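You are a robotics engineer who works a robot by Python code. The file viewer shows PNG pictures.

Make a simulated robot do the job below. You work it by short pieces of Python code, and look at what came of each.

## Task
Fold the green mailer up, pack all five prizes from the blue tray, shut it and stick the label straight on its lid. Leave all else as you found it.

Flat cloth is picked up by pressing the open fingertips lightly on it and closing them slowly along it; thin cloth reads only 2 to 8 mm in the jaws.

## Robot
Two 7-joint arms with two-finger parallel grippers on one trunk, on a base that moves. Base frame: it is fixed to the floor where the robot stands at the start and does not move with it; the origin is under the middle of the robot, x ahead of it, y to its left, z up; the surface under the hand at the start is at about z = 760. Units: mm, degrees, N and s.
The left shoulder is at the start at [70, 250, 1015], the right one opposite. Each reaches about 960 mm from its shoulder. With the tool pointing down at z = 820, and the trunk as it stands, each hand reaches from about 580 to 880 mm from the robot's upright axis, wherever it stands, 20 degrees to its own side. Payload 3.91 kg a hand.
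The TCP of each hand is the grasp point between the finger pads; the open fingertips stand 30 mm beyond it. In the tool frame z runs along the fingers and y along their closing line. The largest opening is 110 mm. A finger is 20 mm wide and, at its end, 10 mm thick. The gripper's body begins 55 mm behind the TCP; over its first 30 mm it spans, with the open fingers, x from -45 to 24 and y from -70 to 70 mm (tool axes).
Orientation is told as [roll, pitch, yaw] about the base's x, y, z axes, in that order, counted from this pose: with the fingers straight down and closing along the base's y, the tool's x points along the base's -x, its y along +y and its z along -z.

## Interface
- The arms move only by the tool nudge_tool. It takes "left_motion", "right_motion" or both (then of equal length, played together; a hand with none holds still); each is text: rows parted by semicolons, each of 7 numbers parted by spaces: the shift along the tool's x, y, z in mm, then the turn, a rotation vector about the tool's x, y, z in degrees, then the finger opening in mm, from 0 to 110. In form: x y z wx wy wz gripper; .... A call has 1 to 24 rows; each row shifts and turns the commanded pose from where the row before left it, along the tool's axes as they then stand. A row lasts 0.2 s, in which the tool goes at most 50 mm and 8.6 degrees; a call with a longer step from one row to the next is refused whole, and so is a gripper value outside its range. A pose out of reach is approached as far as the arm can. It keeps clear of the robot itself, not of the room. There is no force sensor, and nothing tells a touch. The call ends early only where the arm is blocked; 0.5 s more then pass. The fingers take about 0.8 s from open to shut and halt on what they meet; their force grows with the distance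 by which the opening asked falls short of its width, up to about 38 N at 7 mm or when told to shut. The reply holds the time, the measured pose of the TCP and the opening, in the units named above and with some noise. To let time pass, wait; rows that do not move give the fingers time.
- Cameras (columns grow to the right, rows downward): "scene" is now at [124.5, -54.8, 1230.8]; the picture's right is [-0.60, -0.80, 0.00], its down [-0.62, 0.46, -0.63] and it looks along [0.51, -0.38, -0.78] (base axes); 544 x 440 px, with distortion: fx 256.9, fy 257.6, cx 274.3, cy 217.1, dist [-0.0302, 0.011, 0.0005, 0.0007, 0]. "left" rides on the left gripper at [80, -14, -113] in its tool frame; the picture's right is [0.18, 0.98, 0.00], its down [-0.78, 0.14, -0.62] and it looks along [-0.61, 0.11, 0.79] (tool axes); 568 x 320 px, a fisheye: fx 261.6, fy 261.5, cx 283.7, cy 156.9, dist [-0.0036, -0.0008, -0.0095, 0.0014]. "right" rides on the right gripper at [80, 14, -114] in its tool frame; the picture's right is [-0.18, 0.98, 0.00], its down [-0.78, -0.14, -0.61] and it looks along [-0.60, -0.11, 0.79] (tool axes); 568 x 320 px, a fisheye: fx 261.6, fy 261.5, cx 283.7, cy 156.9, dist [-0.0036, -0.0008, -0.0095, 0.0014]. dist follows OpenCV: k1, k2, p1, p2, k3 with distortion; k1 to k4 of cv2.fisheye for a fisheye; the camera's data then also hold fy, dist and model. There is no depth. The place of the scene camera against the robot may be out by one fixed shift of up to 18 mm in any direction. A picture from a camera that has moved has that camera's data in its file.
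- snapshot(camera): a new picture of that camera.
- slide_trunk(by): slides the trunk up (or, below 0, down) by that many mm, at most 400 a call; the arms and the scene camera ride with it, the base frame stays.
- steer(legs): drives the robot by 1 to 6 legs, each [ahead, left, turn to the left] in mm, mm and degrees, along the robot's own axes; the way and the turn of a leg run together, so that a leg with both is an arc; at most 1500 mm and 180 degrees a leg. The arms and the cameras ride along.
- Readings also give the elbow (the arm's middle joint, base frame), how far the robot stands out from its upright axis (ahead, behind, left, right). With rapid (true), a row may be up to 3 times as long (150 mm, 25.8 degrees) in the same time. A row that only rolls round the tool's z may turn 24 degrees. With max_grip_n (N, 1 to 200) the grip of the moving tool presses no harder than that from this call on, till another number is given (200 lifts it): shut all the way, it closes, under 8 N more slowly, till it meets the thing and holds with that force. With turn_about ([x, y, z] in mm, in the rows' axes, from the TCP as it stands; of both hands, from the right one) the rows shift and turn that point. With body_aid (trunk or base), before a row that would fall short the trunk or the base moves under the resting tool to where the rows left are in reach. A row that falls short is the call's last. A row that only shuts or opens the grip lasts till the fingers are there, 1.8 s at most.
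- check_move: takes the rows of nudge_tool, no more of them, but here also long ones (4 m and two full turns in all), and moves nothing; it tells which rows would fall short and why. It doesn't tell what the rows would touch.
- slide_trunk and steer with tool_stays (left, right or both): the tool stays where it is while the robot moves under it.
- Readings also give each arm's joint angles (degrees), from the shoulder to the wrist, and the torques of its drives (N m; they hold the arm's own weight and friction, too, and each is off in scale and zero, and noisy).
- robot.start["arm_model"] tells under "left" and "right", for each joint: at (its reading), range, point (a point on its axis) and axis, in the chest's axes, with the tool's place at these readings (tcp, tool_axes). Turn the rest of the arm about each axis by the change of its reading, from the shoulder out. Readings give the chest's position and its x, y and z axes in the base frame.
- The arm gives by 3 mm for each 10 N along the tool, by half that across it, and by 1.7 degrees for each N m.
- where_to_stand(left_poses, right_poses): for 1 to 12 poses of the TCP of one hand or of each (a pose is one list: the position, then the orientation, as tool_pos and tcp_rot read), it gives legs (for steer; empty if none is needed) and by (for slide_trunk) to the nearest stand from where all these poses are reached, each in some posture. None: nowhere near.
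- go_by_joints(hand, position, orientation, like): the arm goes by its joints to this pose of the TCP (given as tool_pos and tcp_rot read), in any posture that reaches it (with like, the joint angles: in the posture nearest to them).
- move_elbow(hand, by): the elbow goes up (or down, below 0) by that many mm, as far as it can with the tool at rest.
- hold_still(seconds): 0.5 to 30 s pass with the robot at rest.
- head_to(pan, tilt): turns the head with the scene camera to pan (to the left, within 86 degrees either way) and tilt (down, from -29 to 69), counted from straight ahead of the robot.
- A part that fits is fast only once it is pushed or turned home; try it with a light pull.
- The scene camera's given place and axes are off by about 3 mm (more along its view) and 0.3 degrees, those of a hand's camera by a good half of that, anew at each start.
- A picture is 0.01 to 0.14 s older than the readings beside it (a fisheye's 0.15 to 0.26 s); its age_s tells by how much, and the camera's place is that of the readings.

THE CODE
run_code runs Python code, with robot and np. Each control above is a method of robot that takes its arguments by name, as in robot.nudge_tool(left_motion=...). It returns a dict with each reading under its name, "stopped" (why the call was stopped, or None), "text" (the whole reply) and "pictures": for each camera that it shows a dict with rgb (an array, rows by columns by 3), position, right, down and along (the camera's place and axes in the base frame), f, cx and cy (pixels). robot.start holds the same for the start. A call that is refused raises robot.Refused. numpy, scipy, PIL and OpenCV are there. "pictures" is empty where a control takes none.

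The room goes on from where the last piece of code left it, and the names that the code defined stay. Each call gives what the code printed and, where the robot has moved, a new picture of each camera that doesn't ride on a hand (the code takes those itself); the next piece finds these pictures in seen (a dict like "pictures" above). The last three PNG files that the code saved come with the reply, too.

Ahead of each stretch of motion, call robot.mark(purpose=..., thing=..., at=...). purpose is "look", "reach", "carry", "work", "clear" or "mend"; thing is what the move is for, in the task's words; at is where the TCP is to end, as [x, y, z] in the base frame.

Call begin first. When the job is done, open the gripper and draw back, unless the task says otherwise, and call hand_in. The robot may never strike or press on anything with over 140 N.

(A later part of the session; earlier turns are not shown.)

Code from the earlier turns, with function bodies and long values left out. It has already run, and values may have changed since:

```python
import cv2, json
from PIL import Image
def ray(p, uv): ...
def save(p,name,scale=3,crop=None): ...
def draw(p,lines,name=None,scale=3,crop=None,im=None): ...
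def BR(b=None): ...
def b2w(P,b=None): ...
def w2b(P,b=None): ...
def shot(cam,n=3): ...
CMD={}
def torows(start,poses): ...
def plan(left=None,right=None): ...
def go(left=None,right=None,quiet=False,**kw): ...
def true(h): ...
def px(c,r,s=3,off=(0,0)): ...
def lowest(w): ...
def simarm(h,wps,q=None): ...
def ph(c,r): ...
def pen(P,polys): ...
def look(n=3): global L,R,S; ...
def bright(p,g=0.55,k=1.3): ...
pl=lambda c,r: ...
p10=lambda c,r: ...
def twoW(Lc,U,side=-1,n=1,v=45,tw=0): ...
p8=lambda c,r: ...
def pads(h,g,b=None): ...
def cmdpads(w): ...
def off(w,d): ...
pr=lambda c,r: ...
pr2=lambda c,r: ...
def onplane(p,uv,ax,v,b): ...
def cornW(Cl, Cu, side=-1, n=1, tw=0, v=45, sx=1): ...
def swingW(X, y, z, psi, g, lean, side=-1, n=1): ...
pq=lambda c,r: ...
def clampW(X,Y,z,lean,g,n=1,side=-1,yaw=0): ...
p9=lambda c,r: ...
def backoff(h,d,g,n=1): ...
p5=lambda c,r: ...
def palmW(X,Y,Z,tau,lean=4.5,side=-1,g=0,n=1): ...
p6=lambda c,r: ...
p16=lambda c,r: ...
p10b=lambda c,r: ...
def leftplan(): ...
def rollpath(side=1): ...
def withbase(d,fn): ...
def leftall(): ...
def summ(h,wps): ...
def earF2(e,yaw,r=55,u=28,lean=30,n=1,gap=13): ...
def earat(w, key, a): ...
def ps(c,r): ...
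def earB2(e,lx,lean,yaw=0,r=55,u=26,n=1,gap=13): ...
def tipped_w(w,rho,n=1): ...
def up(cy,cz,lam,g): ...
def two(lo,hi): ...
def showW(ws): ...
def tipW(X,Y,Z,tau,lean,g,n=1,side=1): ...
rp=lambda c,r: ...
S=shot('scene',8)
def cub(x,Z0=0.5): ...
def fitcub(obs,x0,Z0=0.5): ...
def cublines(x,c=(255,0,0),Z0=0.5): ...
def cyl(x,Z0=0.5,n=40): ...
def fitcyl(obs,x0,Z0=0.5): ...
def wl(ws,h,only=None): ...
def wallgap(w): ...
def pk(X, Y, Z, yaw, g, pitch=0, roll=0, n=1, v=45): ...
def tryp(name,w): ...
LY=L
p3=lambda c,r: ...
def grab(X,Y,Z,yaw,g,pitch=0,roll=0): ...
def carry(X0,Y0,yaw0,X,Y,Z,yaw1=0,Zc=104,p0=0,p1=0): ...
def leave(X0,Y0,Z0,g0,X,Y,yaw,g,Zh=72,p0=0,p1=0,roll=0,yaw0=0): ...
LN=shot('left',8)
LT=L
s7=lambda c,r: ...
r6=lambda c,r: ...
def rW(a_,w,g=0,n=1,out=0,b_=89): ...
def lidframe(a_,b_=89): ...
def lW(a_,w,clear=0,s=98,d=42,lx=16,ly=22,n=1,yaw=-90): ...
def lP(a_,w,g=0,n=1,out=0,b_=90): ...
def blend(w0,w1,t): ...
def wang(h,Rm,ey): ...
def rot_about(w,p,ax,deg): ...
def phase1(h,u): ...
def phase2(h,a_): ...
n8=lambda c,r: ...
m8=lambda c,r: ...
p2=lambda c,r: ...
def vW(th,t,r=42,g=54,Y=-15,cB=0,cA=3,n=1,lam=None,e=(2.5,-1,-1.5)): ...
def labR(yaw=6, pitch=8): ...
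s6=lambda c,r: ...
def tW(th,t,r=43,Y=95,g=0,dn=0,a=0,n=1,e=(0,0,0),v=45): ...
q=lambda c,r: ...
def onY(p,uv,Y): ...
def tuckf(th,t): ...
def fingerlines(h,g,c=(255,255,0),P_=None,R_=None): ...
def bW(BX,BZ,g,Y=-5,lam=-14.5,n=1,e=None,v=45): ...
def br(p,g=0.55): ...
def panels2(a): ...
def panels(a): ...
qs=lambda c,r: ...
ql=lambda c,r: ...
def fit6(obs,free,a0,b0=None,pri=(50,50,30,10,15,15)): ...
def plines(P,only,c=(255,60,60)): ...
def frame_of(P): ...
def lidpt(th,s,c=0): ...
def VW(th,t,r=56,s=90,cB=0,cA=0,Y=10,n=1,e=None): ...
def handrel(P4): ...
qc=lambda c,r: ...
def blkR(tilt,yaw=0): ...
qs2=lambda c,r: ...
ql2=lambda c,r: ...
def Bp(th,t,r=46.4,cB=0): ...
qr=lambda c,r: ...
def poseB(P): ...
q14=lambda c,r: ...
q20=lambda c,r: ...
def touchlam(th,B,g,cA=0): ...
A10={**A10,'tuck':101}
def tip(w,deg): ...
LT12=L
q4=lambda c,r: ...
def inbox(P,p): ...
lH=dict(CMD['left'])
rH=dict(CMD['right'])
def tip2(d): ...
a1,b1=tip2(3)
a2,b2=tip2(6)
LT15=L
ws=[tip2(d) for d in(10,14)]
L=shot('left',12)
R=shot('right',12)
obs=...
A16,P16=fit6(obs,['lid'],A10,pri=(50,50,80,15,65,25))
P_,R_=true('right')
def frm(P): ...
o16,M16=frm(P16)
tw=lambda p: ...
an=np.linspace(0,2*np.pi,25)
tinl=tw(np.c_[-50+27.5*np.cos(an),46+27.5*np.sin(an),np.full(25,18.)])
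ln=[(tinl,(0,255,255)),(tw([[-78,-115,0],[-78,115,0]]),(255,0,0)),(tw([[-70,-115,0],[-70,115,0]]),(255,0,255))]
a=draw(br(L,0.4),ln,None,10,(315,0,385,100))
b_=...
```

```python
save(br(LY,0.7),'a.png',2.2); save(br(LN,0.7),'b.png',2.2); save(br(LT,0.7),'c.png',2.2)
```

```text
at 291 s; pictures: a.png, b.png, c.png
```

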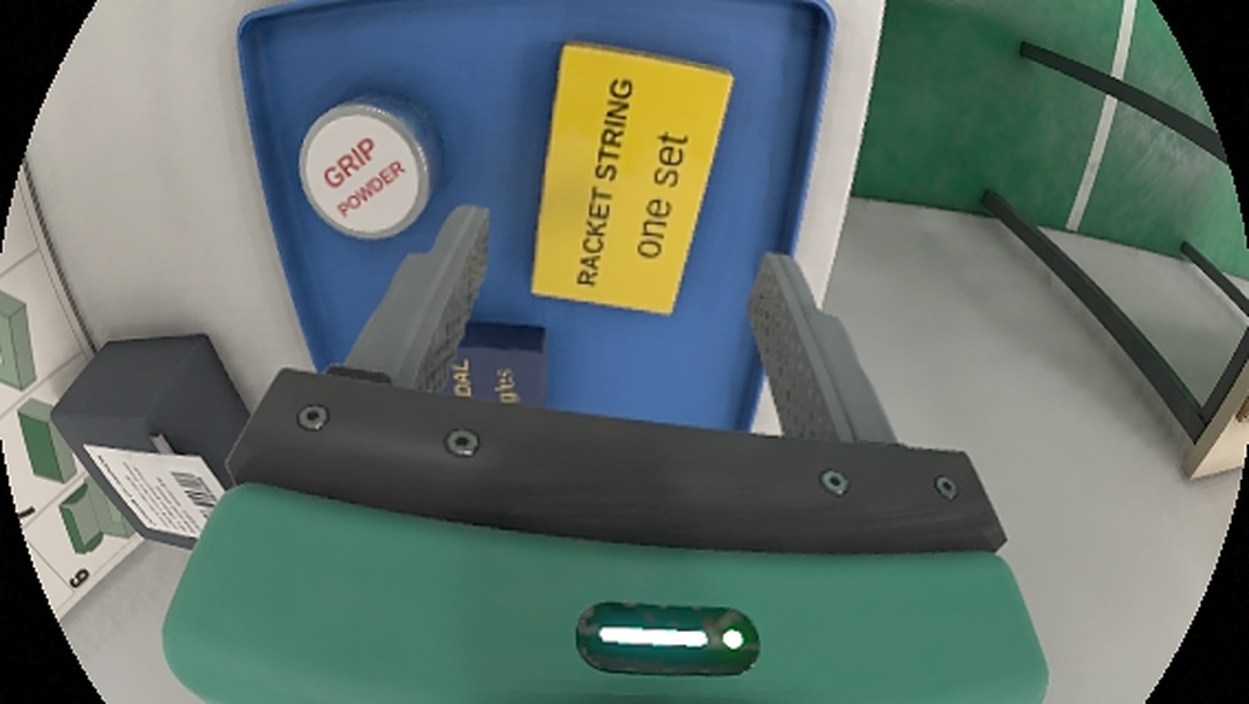

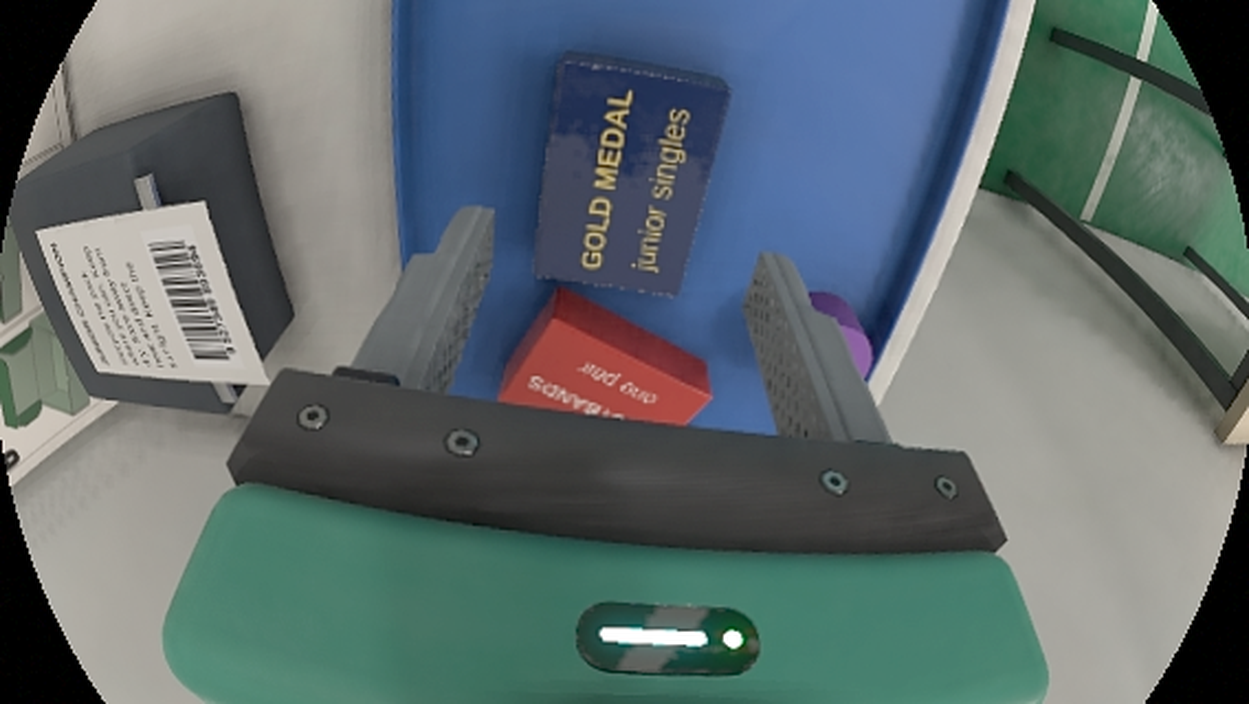

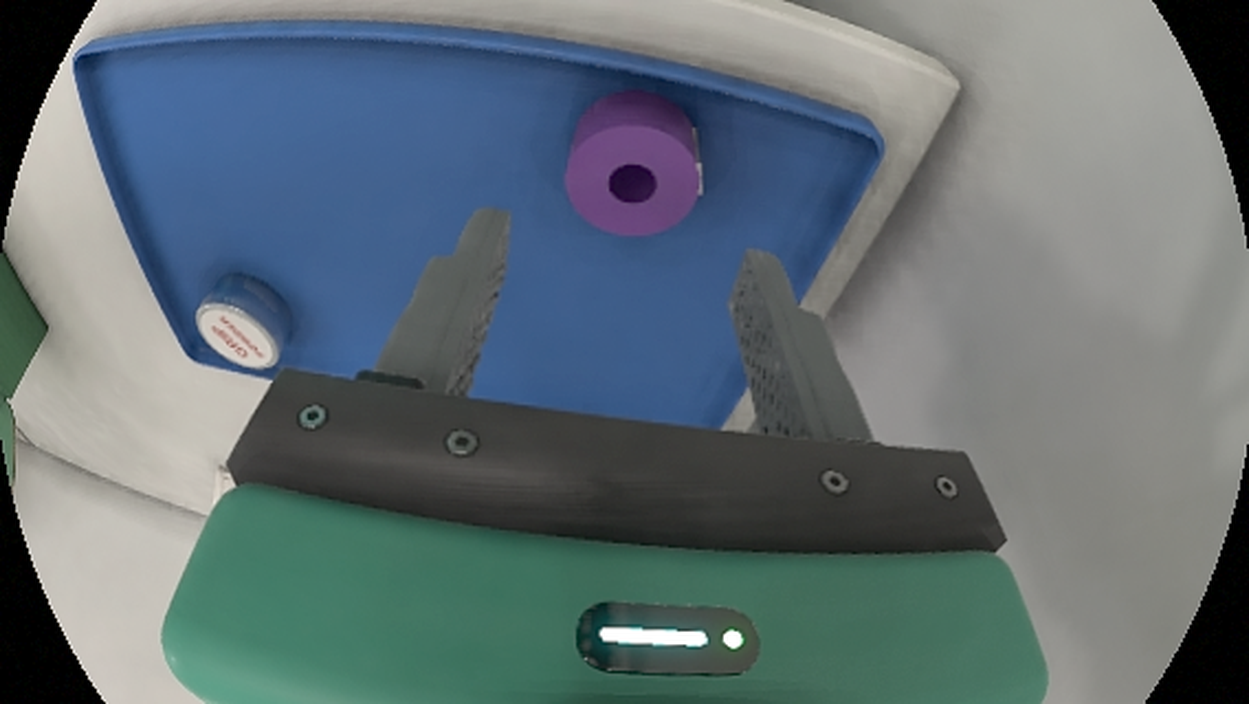

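```python
L=shot('left',40); LT16=L
a=np.asarray(L['rgb']).astype(float); print(a.dtype,a[60,345],a[40,355],a[70,348],a[80,338])
def enh(p,crop,sc,gain):
    a=np.asarray(p['rgb']).astype(float)[crop[1]:crop[3],crop[0]:crop[2]]
    a=cv2.resize(a,None,fx=sc,fy=sc,interpolation=cv2.INTER_CUBIC); return np.clip(a*gain,0,255).astype(np.uint8)
crop=(322,30,366,92)
e1=enh(L,crop,16,9); 
r_=np.asarray(L['rgb']).astype(float); ch=np.clip((r_[...,0]*10),0,255)
e2=cv2.cvtColor(cv2.resize(ch[crop[1]:crop[3],crop[0]:crop[2]],None,fx=16,fy=16,interpolation=cv2.INTER_CUBIC).clip(0,255).astype(np.uint8),cv2.COLOR_GRAY2RGB)
Image.fromarray(np.hstack([e1,e2])).save('a.png')
Image.fromarray(np.hstack([enh(LT12,(322,10,366,82),14,7),enh(LT15,(322,10,366,82),14,8)])).save('b.png')
```

```text
float64 [2. 6. 0.] [4. 7. 2.] [3. 7. 0.] [12. 25. 15.]
at 291 s; pictures: a.png, b.png
```

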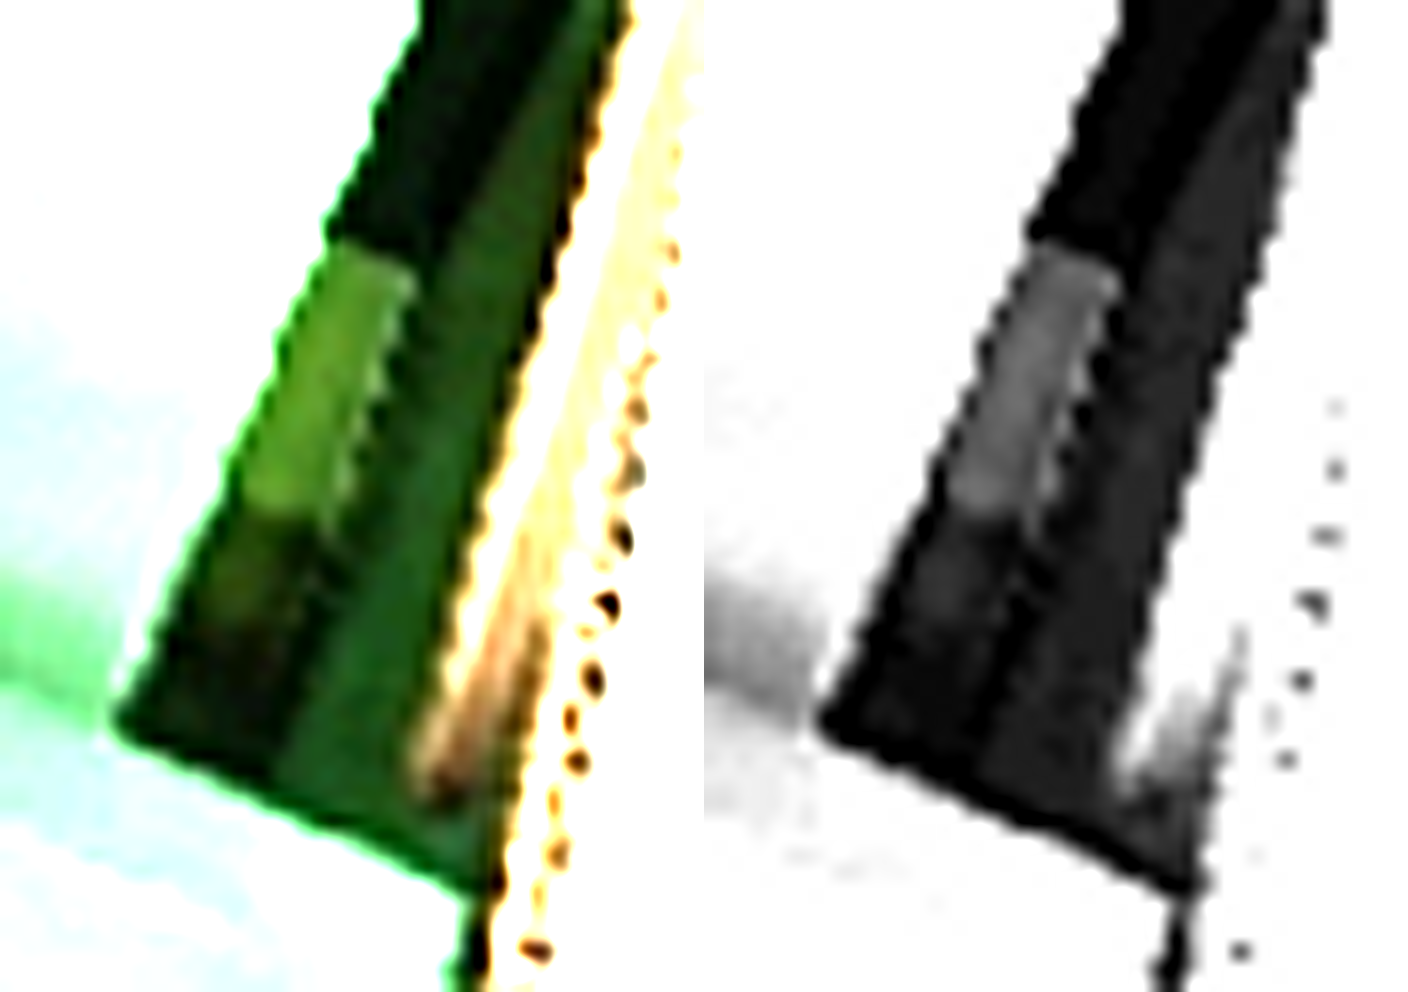

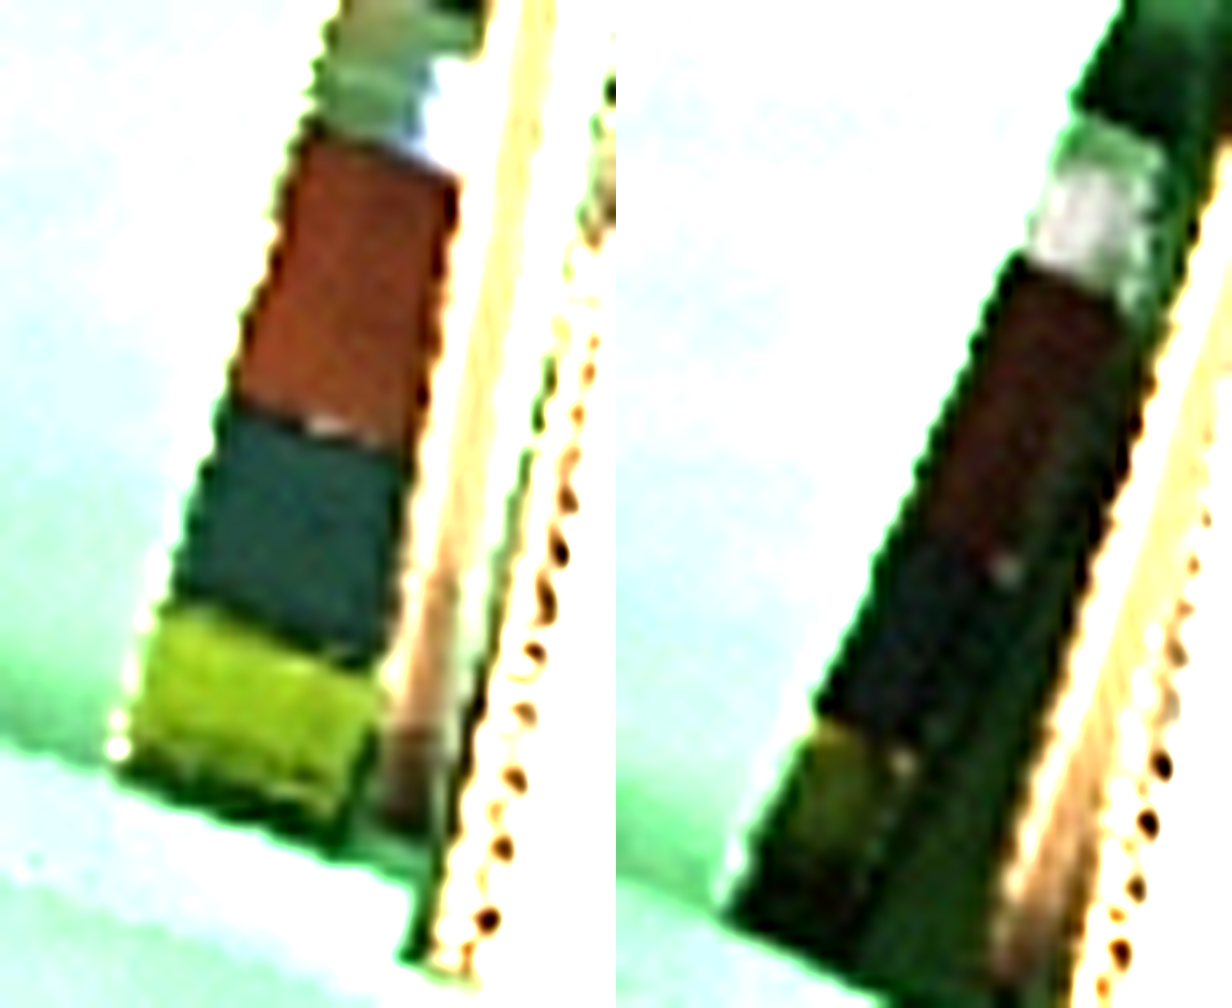

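```python
def bp(p,uv,ax,v):
    o=(np.asarray(p['position'])-o16)@M16; d=ray(p,uv)[0]@M16; return (o+d*(v-o[ax])/d[ax]).round(1)
q16=lambda c,r: px(c,r,16,(322,30))
for nm,uv,ax,v in[('yellow near top',(347,515),2,13),('yellow mid top',(383,385),2,13),('yellow far top',(417,278),2,13),('yellow near bottom',(303,640),2,0),
   ('foot near',(275,770),2,0),('foot2',(325,640),2,0),('far corner low',(447,275),1,-115),('far corner mid',(505,150),1,-115),('far corner high',(585,5),1,-115),('wall top inner',(500,880),2,72),('wall top inner2',(535,690),2,72)]:
    print(nm,bp(L,q16(*uv),ax,v))
q14b=lambda c,r: px(c-616,r,14,(322,10))
for nm,uv,Y in[('red top corner',(1135,305),-38),('red/navy',(1005,570),-35),('navy/yellow',(903,762),-30)]: print(nm,'(22 deg picture, approx.)',q14b(*uv))
print(q16(347,515))
```

```text
yellow near top [-74.1 -37.7  13. ]
yellow mid top [-73.7 -63.2  13. ]
yellow far top [-73.6 -87.5  13. ]
yellow near bottom [-75.4 -41.3   0. ]
foot near [-76.4 -20.3   0. ]
foot2 [-77.  -42.9   0. ]
far corner low [ -77.2 -115.     3.5]
far corner mid [ -77.1 -115.    17.3]
far corner high [ -78.  -115.    33.3]
wall top inner [-76.9 111.1  72. ]
wall top inner2 [-76.7  95.3  72. ]
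red top corner (22 deg picture, approx.) [358.61  31.32]
red/navy (22 deg picture, approx.) [349.32  50.25]
navy/yellow (22 deg picture, approx.) [342.04  63.96]
[343.22  61.72]
at 291 s; pictures: none, as the robot has not moved
```

```python
lJ=dict(CMD['left']); rJ=dict(CMD['right']); piv=b2w([92.0,0,-1.5])
def tip3(d,dx,lean):
    l=tip(lJ,d); r0=dict(rJ)
    tp_=rJ['P']+rJ['R']@[-9.5,0,30]; axl=M16[:,0]
    r0=rot_about(rJ,tp_,axl,lean); r0['g']=rJ['g']; r_=tip(r0,d)
    s_=BR()@[dx,0,0]; l['P']=l['P']+s_; r_['P']=r_['P']+s_; return l,r_
showW([dict(rJ,n=0),tip3(0,0,6)[1]])
for dxs in(-40,-70,-100):
    ws=[tip3(d,dxs*f,6*min(1,2*f)) for d,f in[(2,.25),(4,.5),(7,.75),(10,1),(14,1),(18,1),(22,1)]]
    print(dxs); 
    for o in simarm('right',[w[1] for w in ws])[3:]: print('  R',o)
    print('  L',simarm('left',[w[0] for w in ws])[-1])
    E,n=plan([w[0] for w in ws],[w[1] for w in ws]); print(robot.check_move(**{h+'_motion':torows(CMD[h],E[h]) for h in E})['text'])
```

```text
Traceback (most recent call last):
  File "code246", line 3, in tip3
    l=tip(lJ,d); r0=dict(rJ)
  File "code231", line 13, in tip
    o=rot_about(w,piv,ax,deg); o['g']=w['g']; return o
  File "code173", line 12, in rot_about
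    Rr=rotm(ax,np.radians(deg)); return dict(P=p+Rr@(w['P']-p),R=Rr@w['R'],g=0,n=1)
  File "code8", line 4, in rotm
    a=np.asarray(a,float); a=a/np.linalg.norm(a); Kx=np.array([[0,-a[2],a[1]],[a[2],0,-a[0]],[-a[1],a[0],0]])
                                                                   ~^^^
IndexError: invalid index to scalar variable.
at 291 s; pictures: none, as the robot has not moved
```

```python
ax=BR()[:,1]
showW([dict(rJ,n=0),tip3(0,0,6)[1]])
for dxs in(-40,-70,-100):
    ws=[tip3(d,dxs*f,6*min(1,2*f)) for d,f in[(2,.25),(4,.5),(7,.75),(10,1),(14,1),(18,1),(22,1)]]
    print(dxs); 
    for o in simarm('right',[w[1] for w in ws])[3:]: print('  R',o)
    print('  L',simarm('left',[w[0] for w in ws])[-1])
    E,n=plan([w[0] for w in ws],[w[1] for w in ws]); print(robot.check_move(**{h+'_motion':torows(CMD[h],E[h]) for h in E})['text'])
```

```text
tip [   8.7 -129.3  121.3] z [-0.56  0.25 -0.79] x [-0.14 -0.97 -0.2 ] g 32.0 n 0
 tip [   8.2 -129.   120.5] z [-0.55  0.35 -0.76] x [-0.19 -0.94 -0.29] g 32.0 n 1
-40
  R (3, array([  86.,    3., -118.,   22.,  148., -112.,  -64.]), np.float64(0.5), array([-215., -284.,  362.]), 112)
  R (4, array([  84.,   -1., -122.,   13.,  153., -115.,  -66.]), np.float64(15.2), array([-216., -257.,  352.]), 115)
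  R (5, array([  86.,    1., -122.,   17.,  155., -115.,  -63.]), np.float64(29.8), array([-215., -269.,  360.]), 117)
  R (6, array([  86.,    1., -122.,   17.,  156., -114.,  -61.]), np.float64(47.1), array([-215., -271.,  360.]), 119)
  L (6, array([  97.,   34., -139.,   69., -156.,  -60.,  116.]), np.float64(0.1), array([-257.,  435.,  426.]), 92)
right hand would fall short: row 5, 6, 7 (row 5: joint 6 at its end (1 is at the shoulder); short by 9.0 mm and 3.0 degrees; no clear posture reaches the last pose from here; it does with the base 100.0 mm ahead and 0.0 to the left and the trunk moved by -150.0; with body_aid the robot looks for a place from which the rows are in reach)
-70
  R (3, array([  87.,   12., -111.,   41.,  143., -104.,  -57.]), np.float64(0.1), array([-221., -345.,  376.]), 112)
  R (4, array([  86.,    7., -116.,   30.,  149., -111.,  -60.]), np.float64(0.3), array([-216., -307.,  368.]), 115)
  R (5, array([  84.,    0., -123.,   15.,  156., -115.,  -63.]), np.float64(23.6), array([-216., -262.,  348.]), 117)
  R (6, array([  85.,    1., -122.,   17.,  156., -115.,  -61.]), np.float64(31.5), array([-215., -269.,  354.]), 119)
  L (6, array([  99.,   37., -140.,   77., -157.,  -56.,  114.]), np.float64(0.1), array([-271.,  454.,  436.]), 92)
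right hand would fall short: row 6, 7 (row 6: joint 6 at its end (1 is at the shoulder); short by 7.0 mm and 3.0 degrees; no clear posture reaches the last pose from here; it does with the base 100.0 mm ahead and 0.0 to the left; it does with the tool turned by [-10.0, -28.0, -6.0] degrees about the base axes; with body_aid the robot looks for a place from which the rows are in reach)
-100
  R (3, array([  88.,   18., -109.,   54.,  142.,  -99.,  -52.]), np.float64(0.0), array([-230., -383.,  381.]), 112)
  R (4, array([  87.,   14., -110.,   46.,  145., -105.,  -53.]), np.float64(0.1), array([-224., -359.,  374.]), 115)
  R (5, array([  87.,    9., -115.,   36.,  151., -111.,  -56.]), np.float64(0.3), array([-218., -326.,  370.]), 117)
  R (6, array([  85.,    4., -122.,   24.,  158., -115.,  -59.]), np.float64(18.0), array([-216., -286.,  356.]), 119)
  L (6, array([ 101.,   40., -141.,   84., -157.,  -52.,  112.]), np.float64(0.1), array([-284.,  472.,  443.]), 92)
right hand would fall short: row 7 (row 7: joint 6 at its end (1 is at the shoulder); short by 4.0 mm and 2.0 degrees; no clear posture reaches the last pose from here; it does with the base 100.0 mm ahead and 0.0 to the left; it does with the tool turned by [-10.0, -28.0, -6.0] degrees about the base axes; with body_aid the robot looks for a place from which the rows are in reach)
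at 291 s; pictures: scene
```

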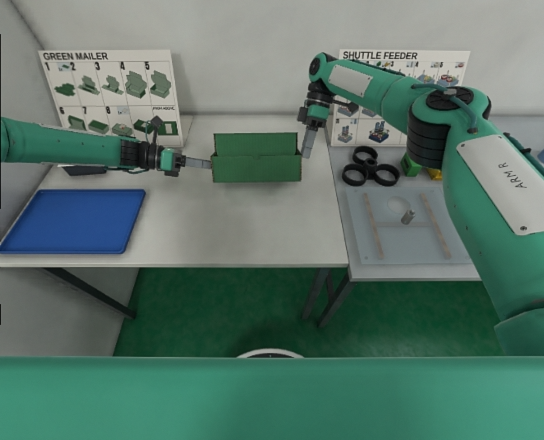

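```python
ws=[tip3(1,-10,2),tip3(2,-24,4),tip3(3.5,-38,6),tip3(5,-50,6.5)]
robot.mark(purpose='mend',thing='prizes in the green mailer',at=ws[-1][1]['P'].tolist())
go(left=[w[0] for w in ws],right=[w[1] for w in ws])
look(12); save(br(S),'s.png',4,(110,90,400,290)); save(br(R,0.45),'r.png',2.5); save(br(L,0.45),'l.png',2.5)
```

```text
t 292.6 rows 4
 left: tip [-35.4 126.  107. ] err [-0.6  4.5  0.6] [ 0.1 -0.6  0.7] rd [-4.3  7.  -0.3] gap 6.9 q [  99.   41. -142.   85. -151.  -47.   88.] tau [23.1 -9.6 12.8  5.4  1.2 -1.8  0. ] elb [-291.  478.  433.]
 right: tip [ -31.2 -130.6  128.4] err [-0.2 -1.2  1.3] [-0.8  0.   0.4] rd [-0.5 -2.3  0. ] gap 32.1 q [  87.   14. -108.   46.  138. -100.  -56.] tau [26.3 -9.7 10.2  2.   3.7  1.3  0. ] elb [-225. -362.  376.]
at 293 s; pictures: scene, s.png, r.png, l.png
```

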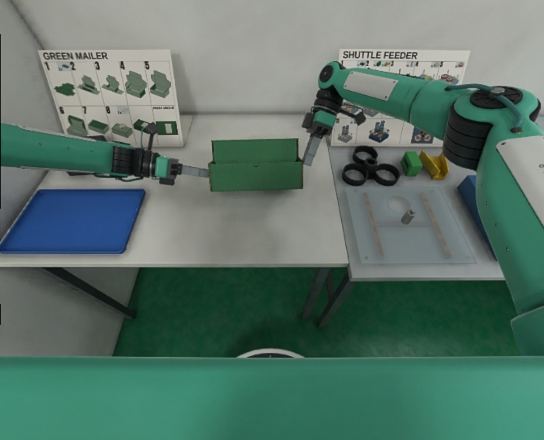

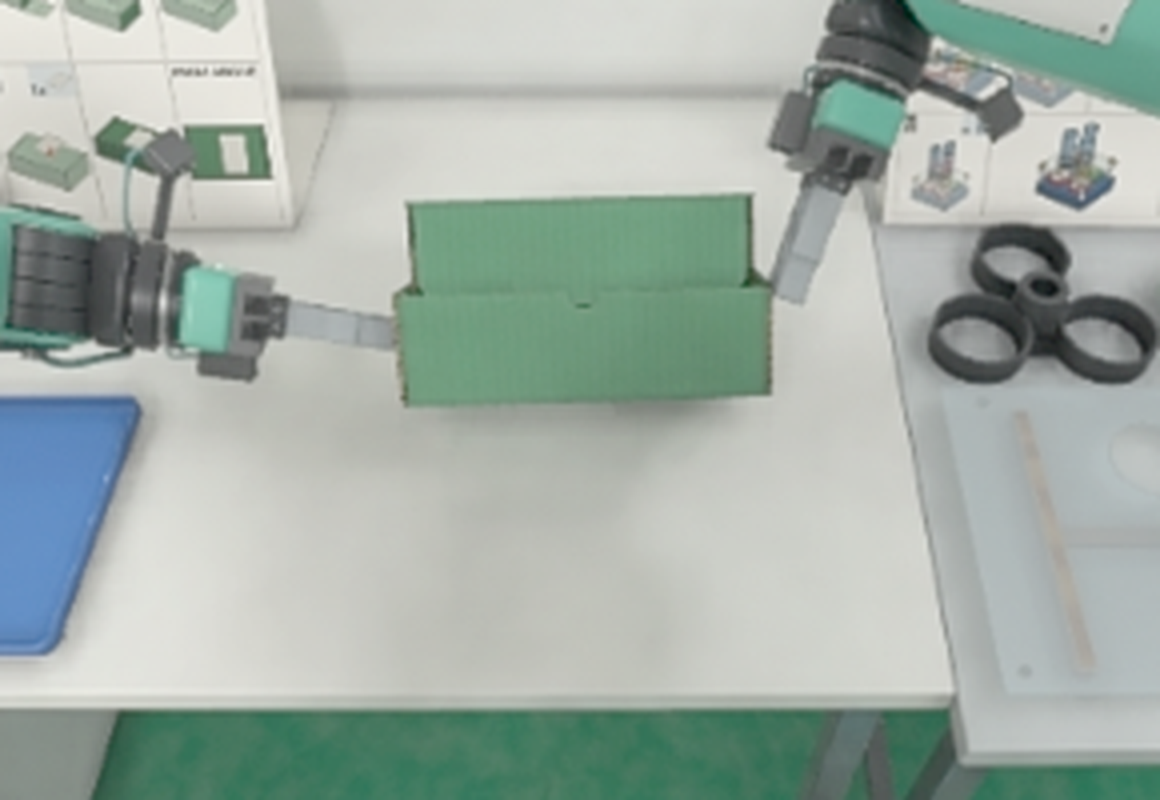

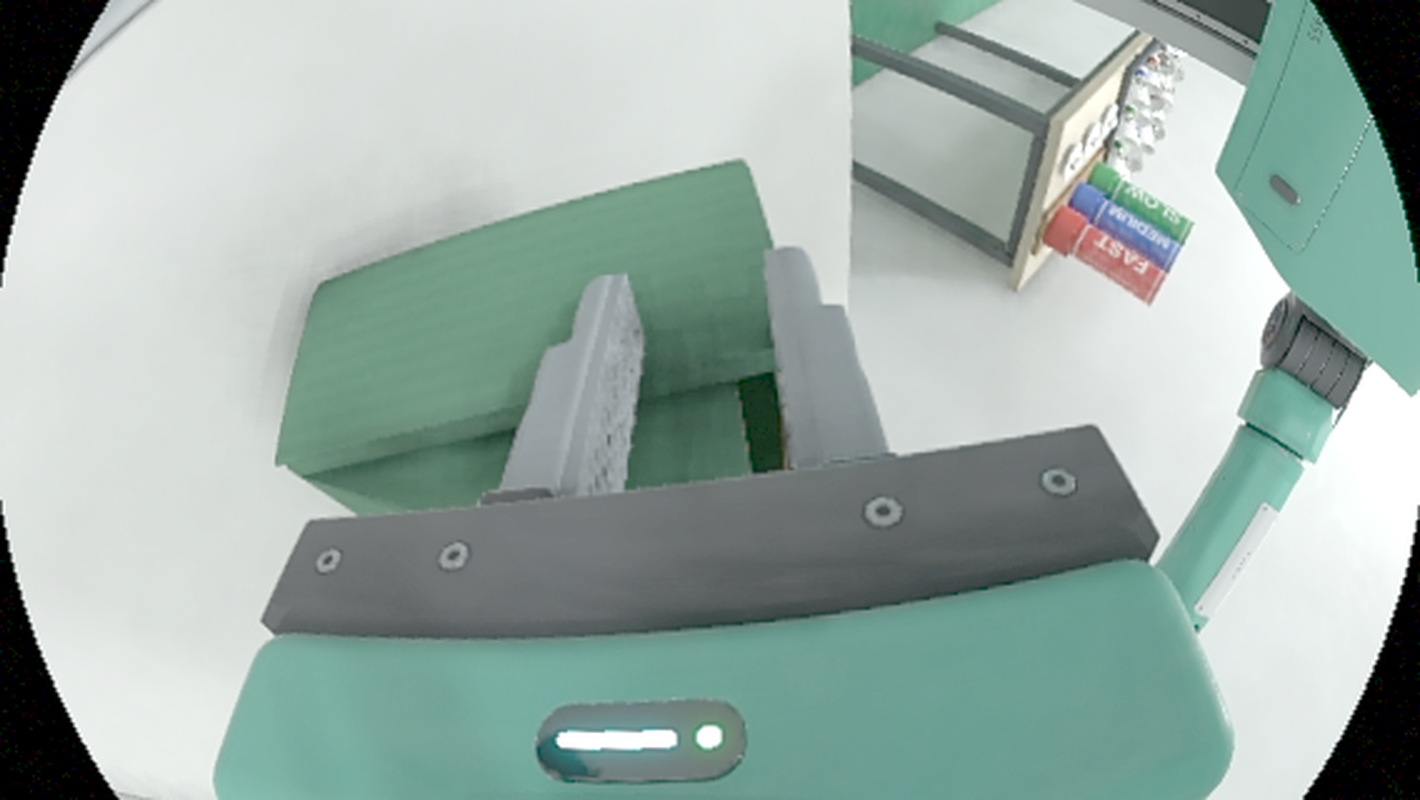

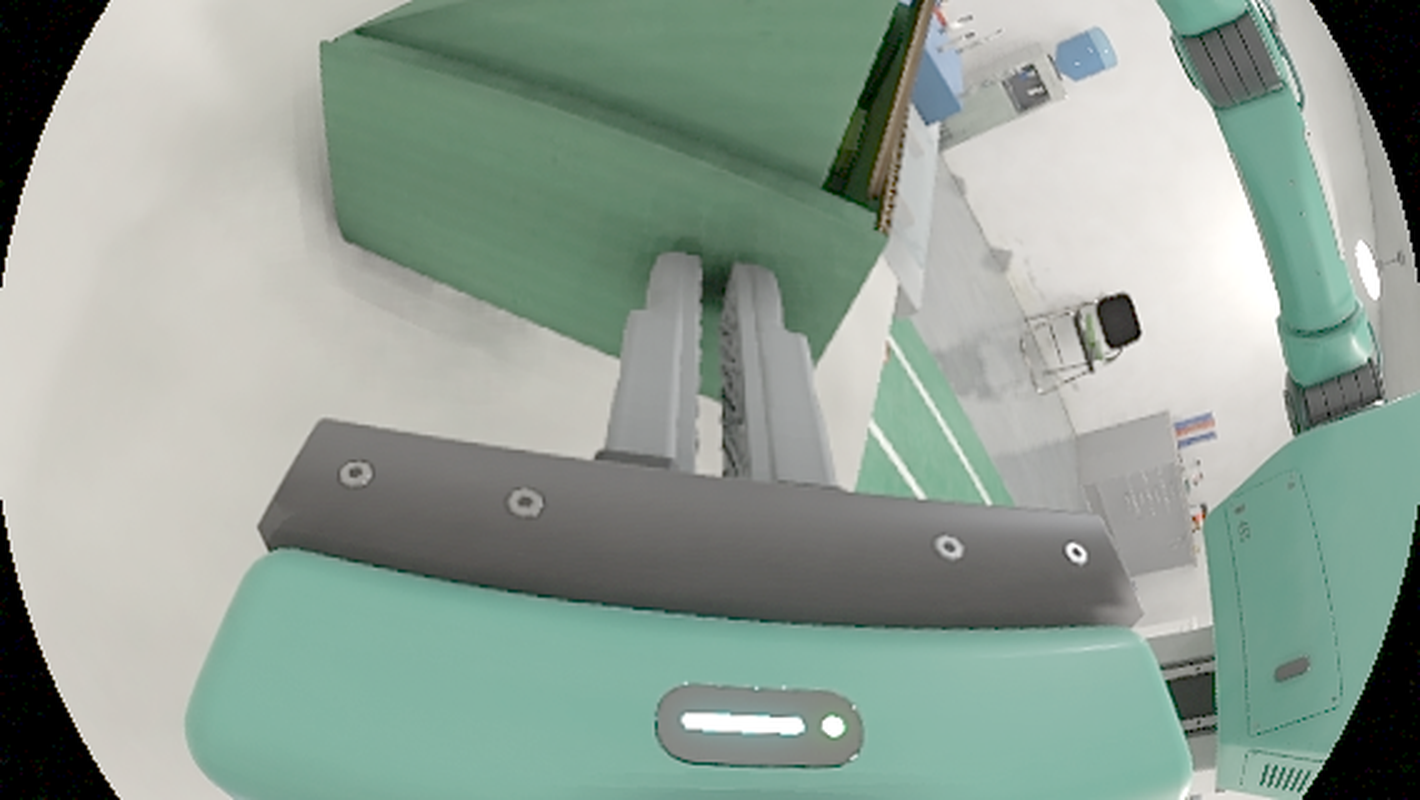

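```python
L=shot('left',40); R=shot('right',30); LT17=L; RT17=R; ST17=S
obs=[(S,'base',3,q4(405,406)),(S,'base',0,q4(771,395)),(S,'oL',3,q4(393,293)),(S,'oR',3,q4(773,285)),(S,'lid',2,q4(405,202)),(S,'lid',1,q4(753,193)),
     (R,'oR',1,ph(319,285)),(R,'oR',0,ph(745,158)),(R,'oR',2,ph(275,463)),(R,'oR',(2,3),ph(700,363)),
     (L,'oL',1,ph(344,238)),(L,'oL',3,ph(887,235)),(L,'oL',(0,1),ph(600,352)),(L,'oL',(0,3),ph(818,360)),(L,'oL',2,ph(320,44))]
A17,P17=fit6(obs,['lid'],A10,pri=(80,50,80,15,85,25))
for n in['base','lid']: print(n,w2b(P17[n]).round(1).tolist())
P_,R_=true('right'); print('right',[inbox(P17,P_+R_@[-9.5,y,30]) for y in(-26,-16,16,26)])
P_,R_=true('left'); print('left',[inbox(P17,P_+R_@[9,13.5,30])])
o16,M16=frm(P17); tw=lambda p: np.asarray(p,float)@M16.T+o16
tinl=tw(np.c_[-50+27.5*np.cos(an),46+27.5*np.sin(an),np.full(25,18.)]); tinb=tw(np.c_[-50+27.5*np.cos(an),46+27.5*np.sin(an),np.full(25,0.)])
ln=[(tinl,(0,255,255)),(tinb,(0,160,255)),(tw([[-78,-115,0],[-78,115,0]]),(255,0,0))]
a=draw(br(R,0.35),ln,None,12,(285,130,330,195))
Image.fromarray(np.hstack([a,enh(R,(285,130,330,195),12,7)])).save('a.png')
Image.fromarray(np.hstack([enh(LT16,crop,16,9),enh(L,crop,16,9)])).save('b.png')
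```

```text
{'lid': 68.4, 'dx': -18.8, 'dy': 0.8, 'dz': 46.7, 'yaw': 1.1, 'pitch': 35.9, 'roll': -0.0} res [-0.6 -1.8 -0.6 -1.7 -0.9 -1.1 -0.3 -1.7 -0.6 -0.  -0.1  0.1 -0.8 -0.3  0.1  0.9 -1.6 -1.5  0.6 -0.4 -0.4  0.2  2.3 -1.5 -0.6 -0.7 -0.2]
base [[-80.4, -123.5, 93.1], [47.5, -121.0, 0.4], [42.7, 125.0, 0.2], [-85.2, 122.5, 93.0]]
lid [[88.4, -109.1, 61.3], [-0.0, -110.8, 190.4], [-4.5, 113.1, 190.3], [84.0, 114.8, 61.2]]
right [array([ -33.8, -122.5,   58.7]), array([ -43.8, -122.4,   59.5]), array([ -75.7, -122.1,   62. ]), array([ -85.6, -122.1,   62.7])]
left [array([-58.5, 119.9,  50.4])]
at 293 s; pictures: a.png, b.png
```

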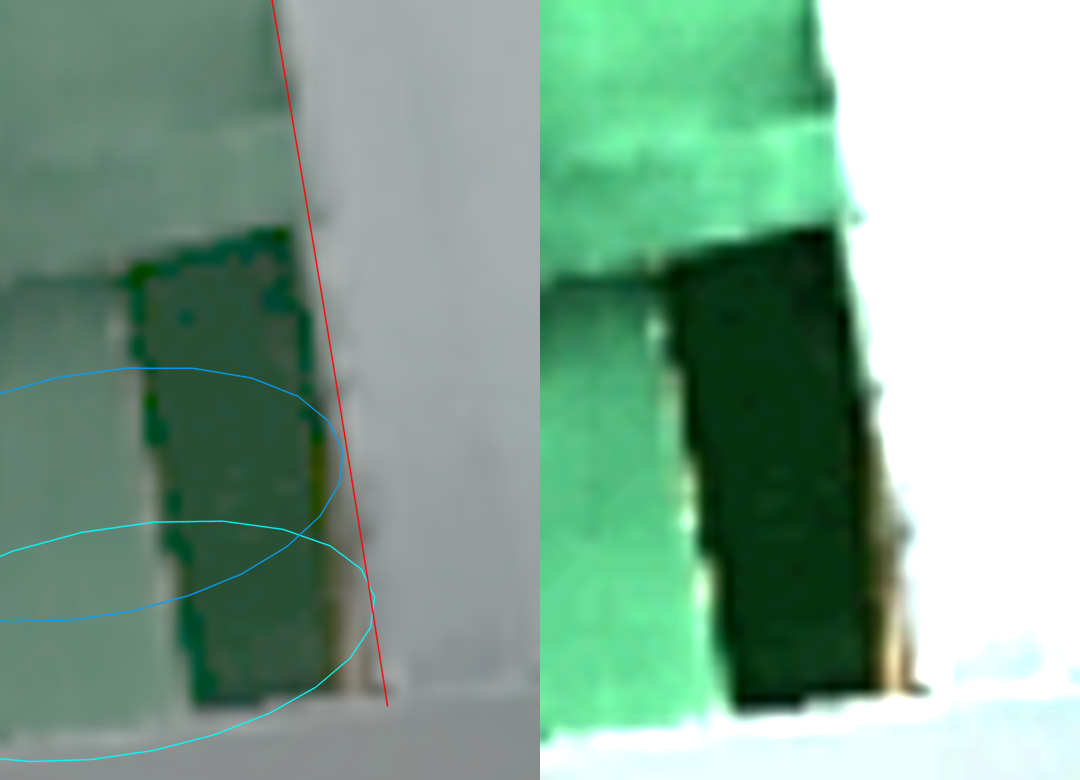

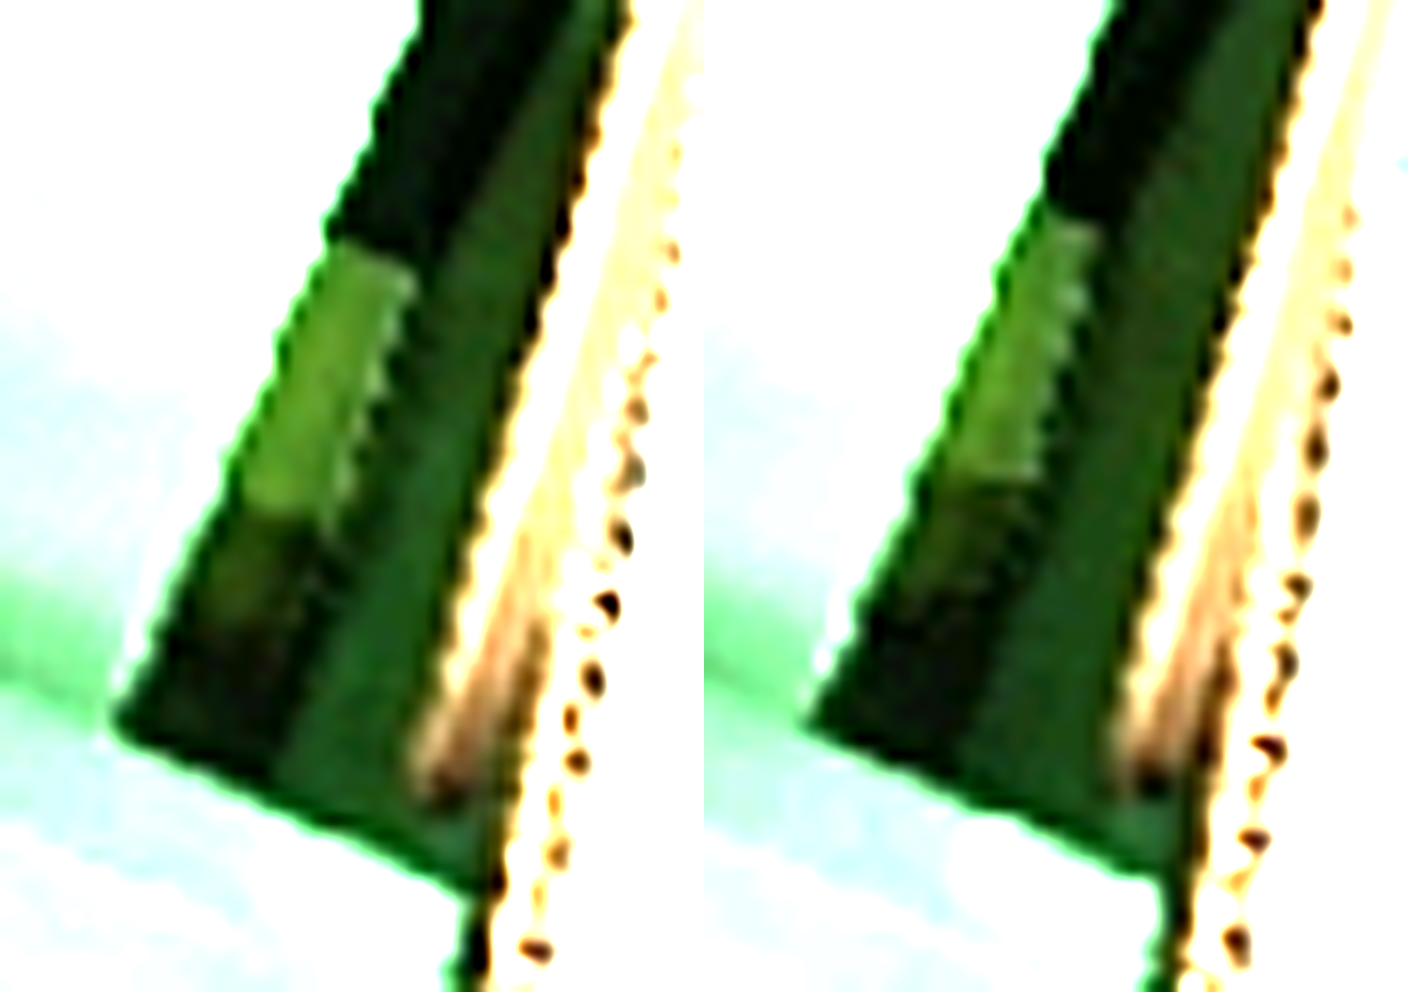

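```python
piv=b2w([46.0,0,-1.2]); lK=dict(CMD['left']); rK=dict(CMD['right'])
degs=[-5,-11,-17,-23,-28,-32,-34.7,-36.2]
lw=[tip(lK,d) for d in degs]; rw=[tip(rK,d) for d in degs]
showW([lw[-1],rw[-1]]); print(lowest(lw[-1]))
E,n=plan(lw,rw); print(n,robot.check_move(**{h+'_motion':torows(CMD[h],E[h]) for h in E})['text'])
robot.mark(purpose='mend',thing='green mailer',at=rw[-1]['P'].tolist())
go(left=lw,right=rw)
look(6); save(br(S),'s.png',4,(110,90,400,290)); save(br(R,0.45),'r.png',2.5); save(br(L,0.45),'l.png',2.5)
```

```text
tip [-83.  121.5  37.6] z [ 0.26 -0.94 -0.23] x [ 0.14 -0.2   0.97] g 7.0 n 1
 tip [ -91.9 -129.    57. ] z [-0.07  0.35 -0.93] x [-0.02 -0.93 -0.35] g 32.0 n 1
16.430152176413912
8 every row is in reach
t 294.5 rows 8
 left: tip [-83.3 126.4  42.5] err [-0.7  4.9  4.5] [-0.6 -0.4  0.7] rd [-2.4  8.5  2.4] gap 6.8 q [  77.   52. -121.   92. -148.  -36.   38.] tau [15.1 -6.9  7.5  9.5 -0.6 -1.1 -0.1] elb [-347.  529.  337.]
 right: tip [ -95.4 -129.4   59.1] err [-3.5 -0.1  2.2] [-0.8  0.2 -0.2] rd [-2.2 -3.2  0.7] gap 32.1 q [  94.   33. -117.   94.  109.  -52.  -40.] tau [22.5 -8.5 13.8  3.4  2.2  2.4  0. ] elb [-279. -482.  417.]
at 295 s; pictures: scene, s.png, r.png, l.png
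```

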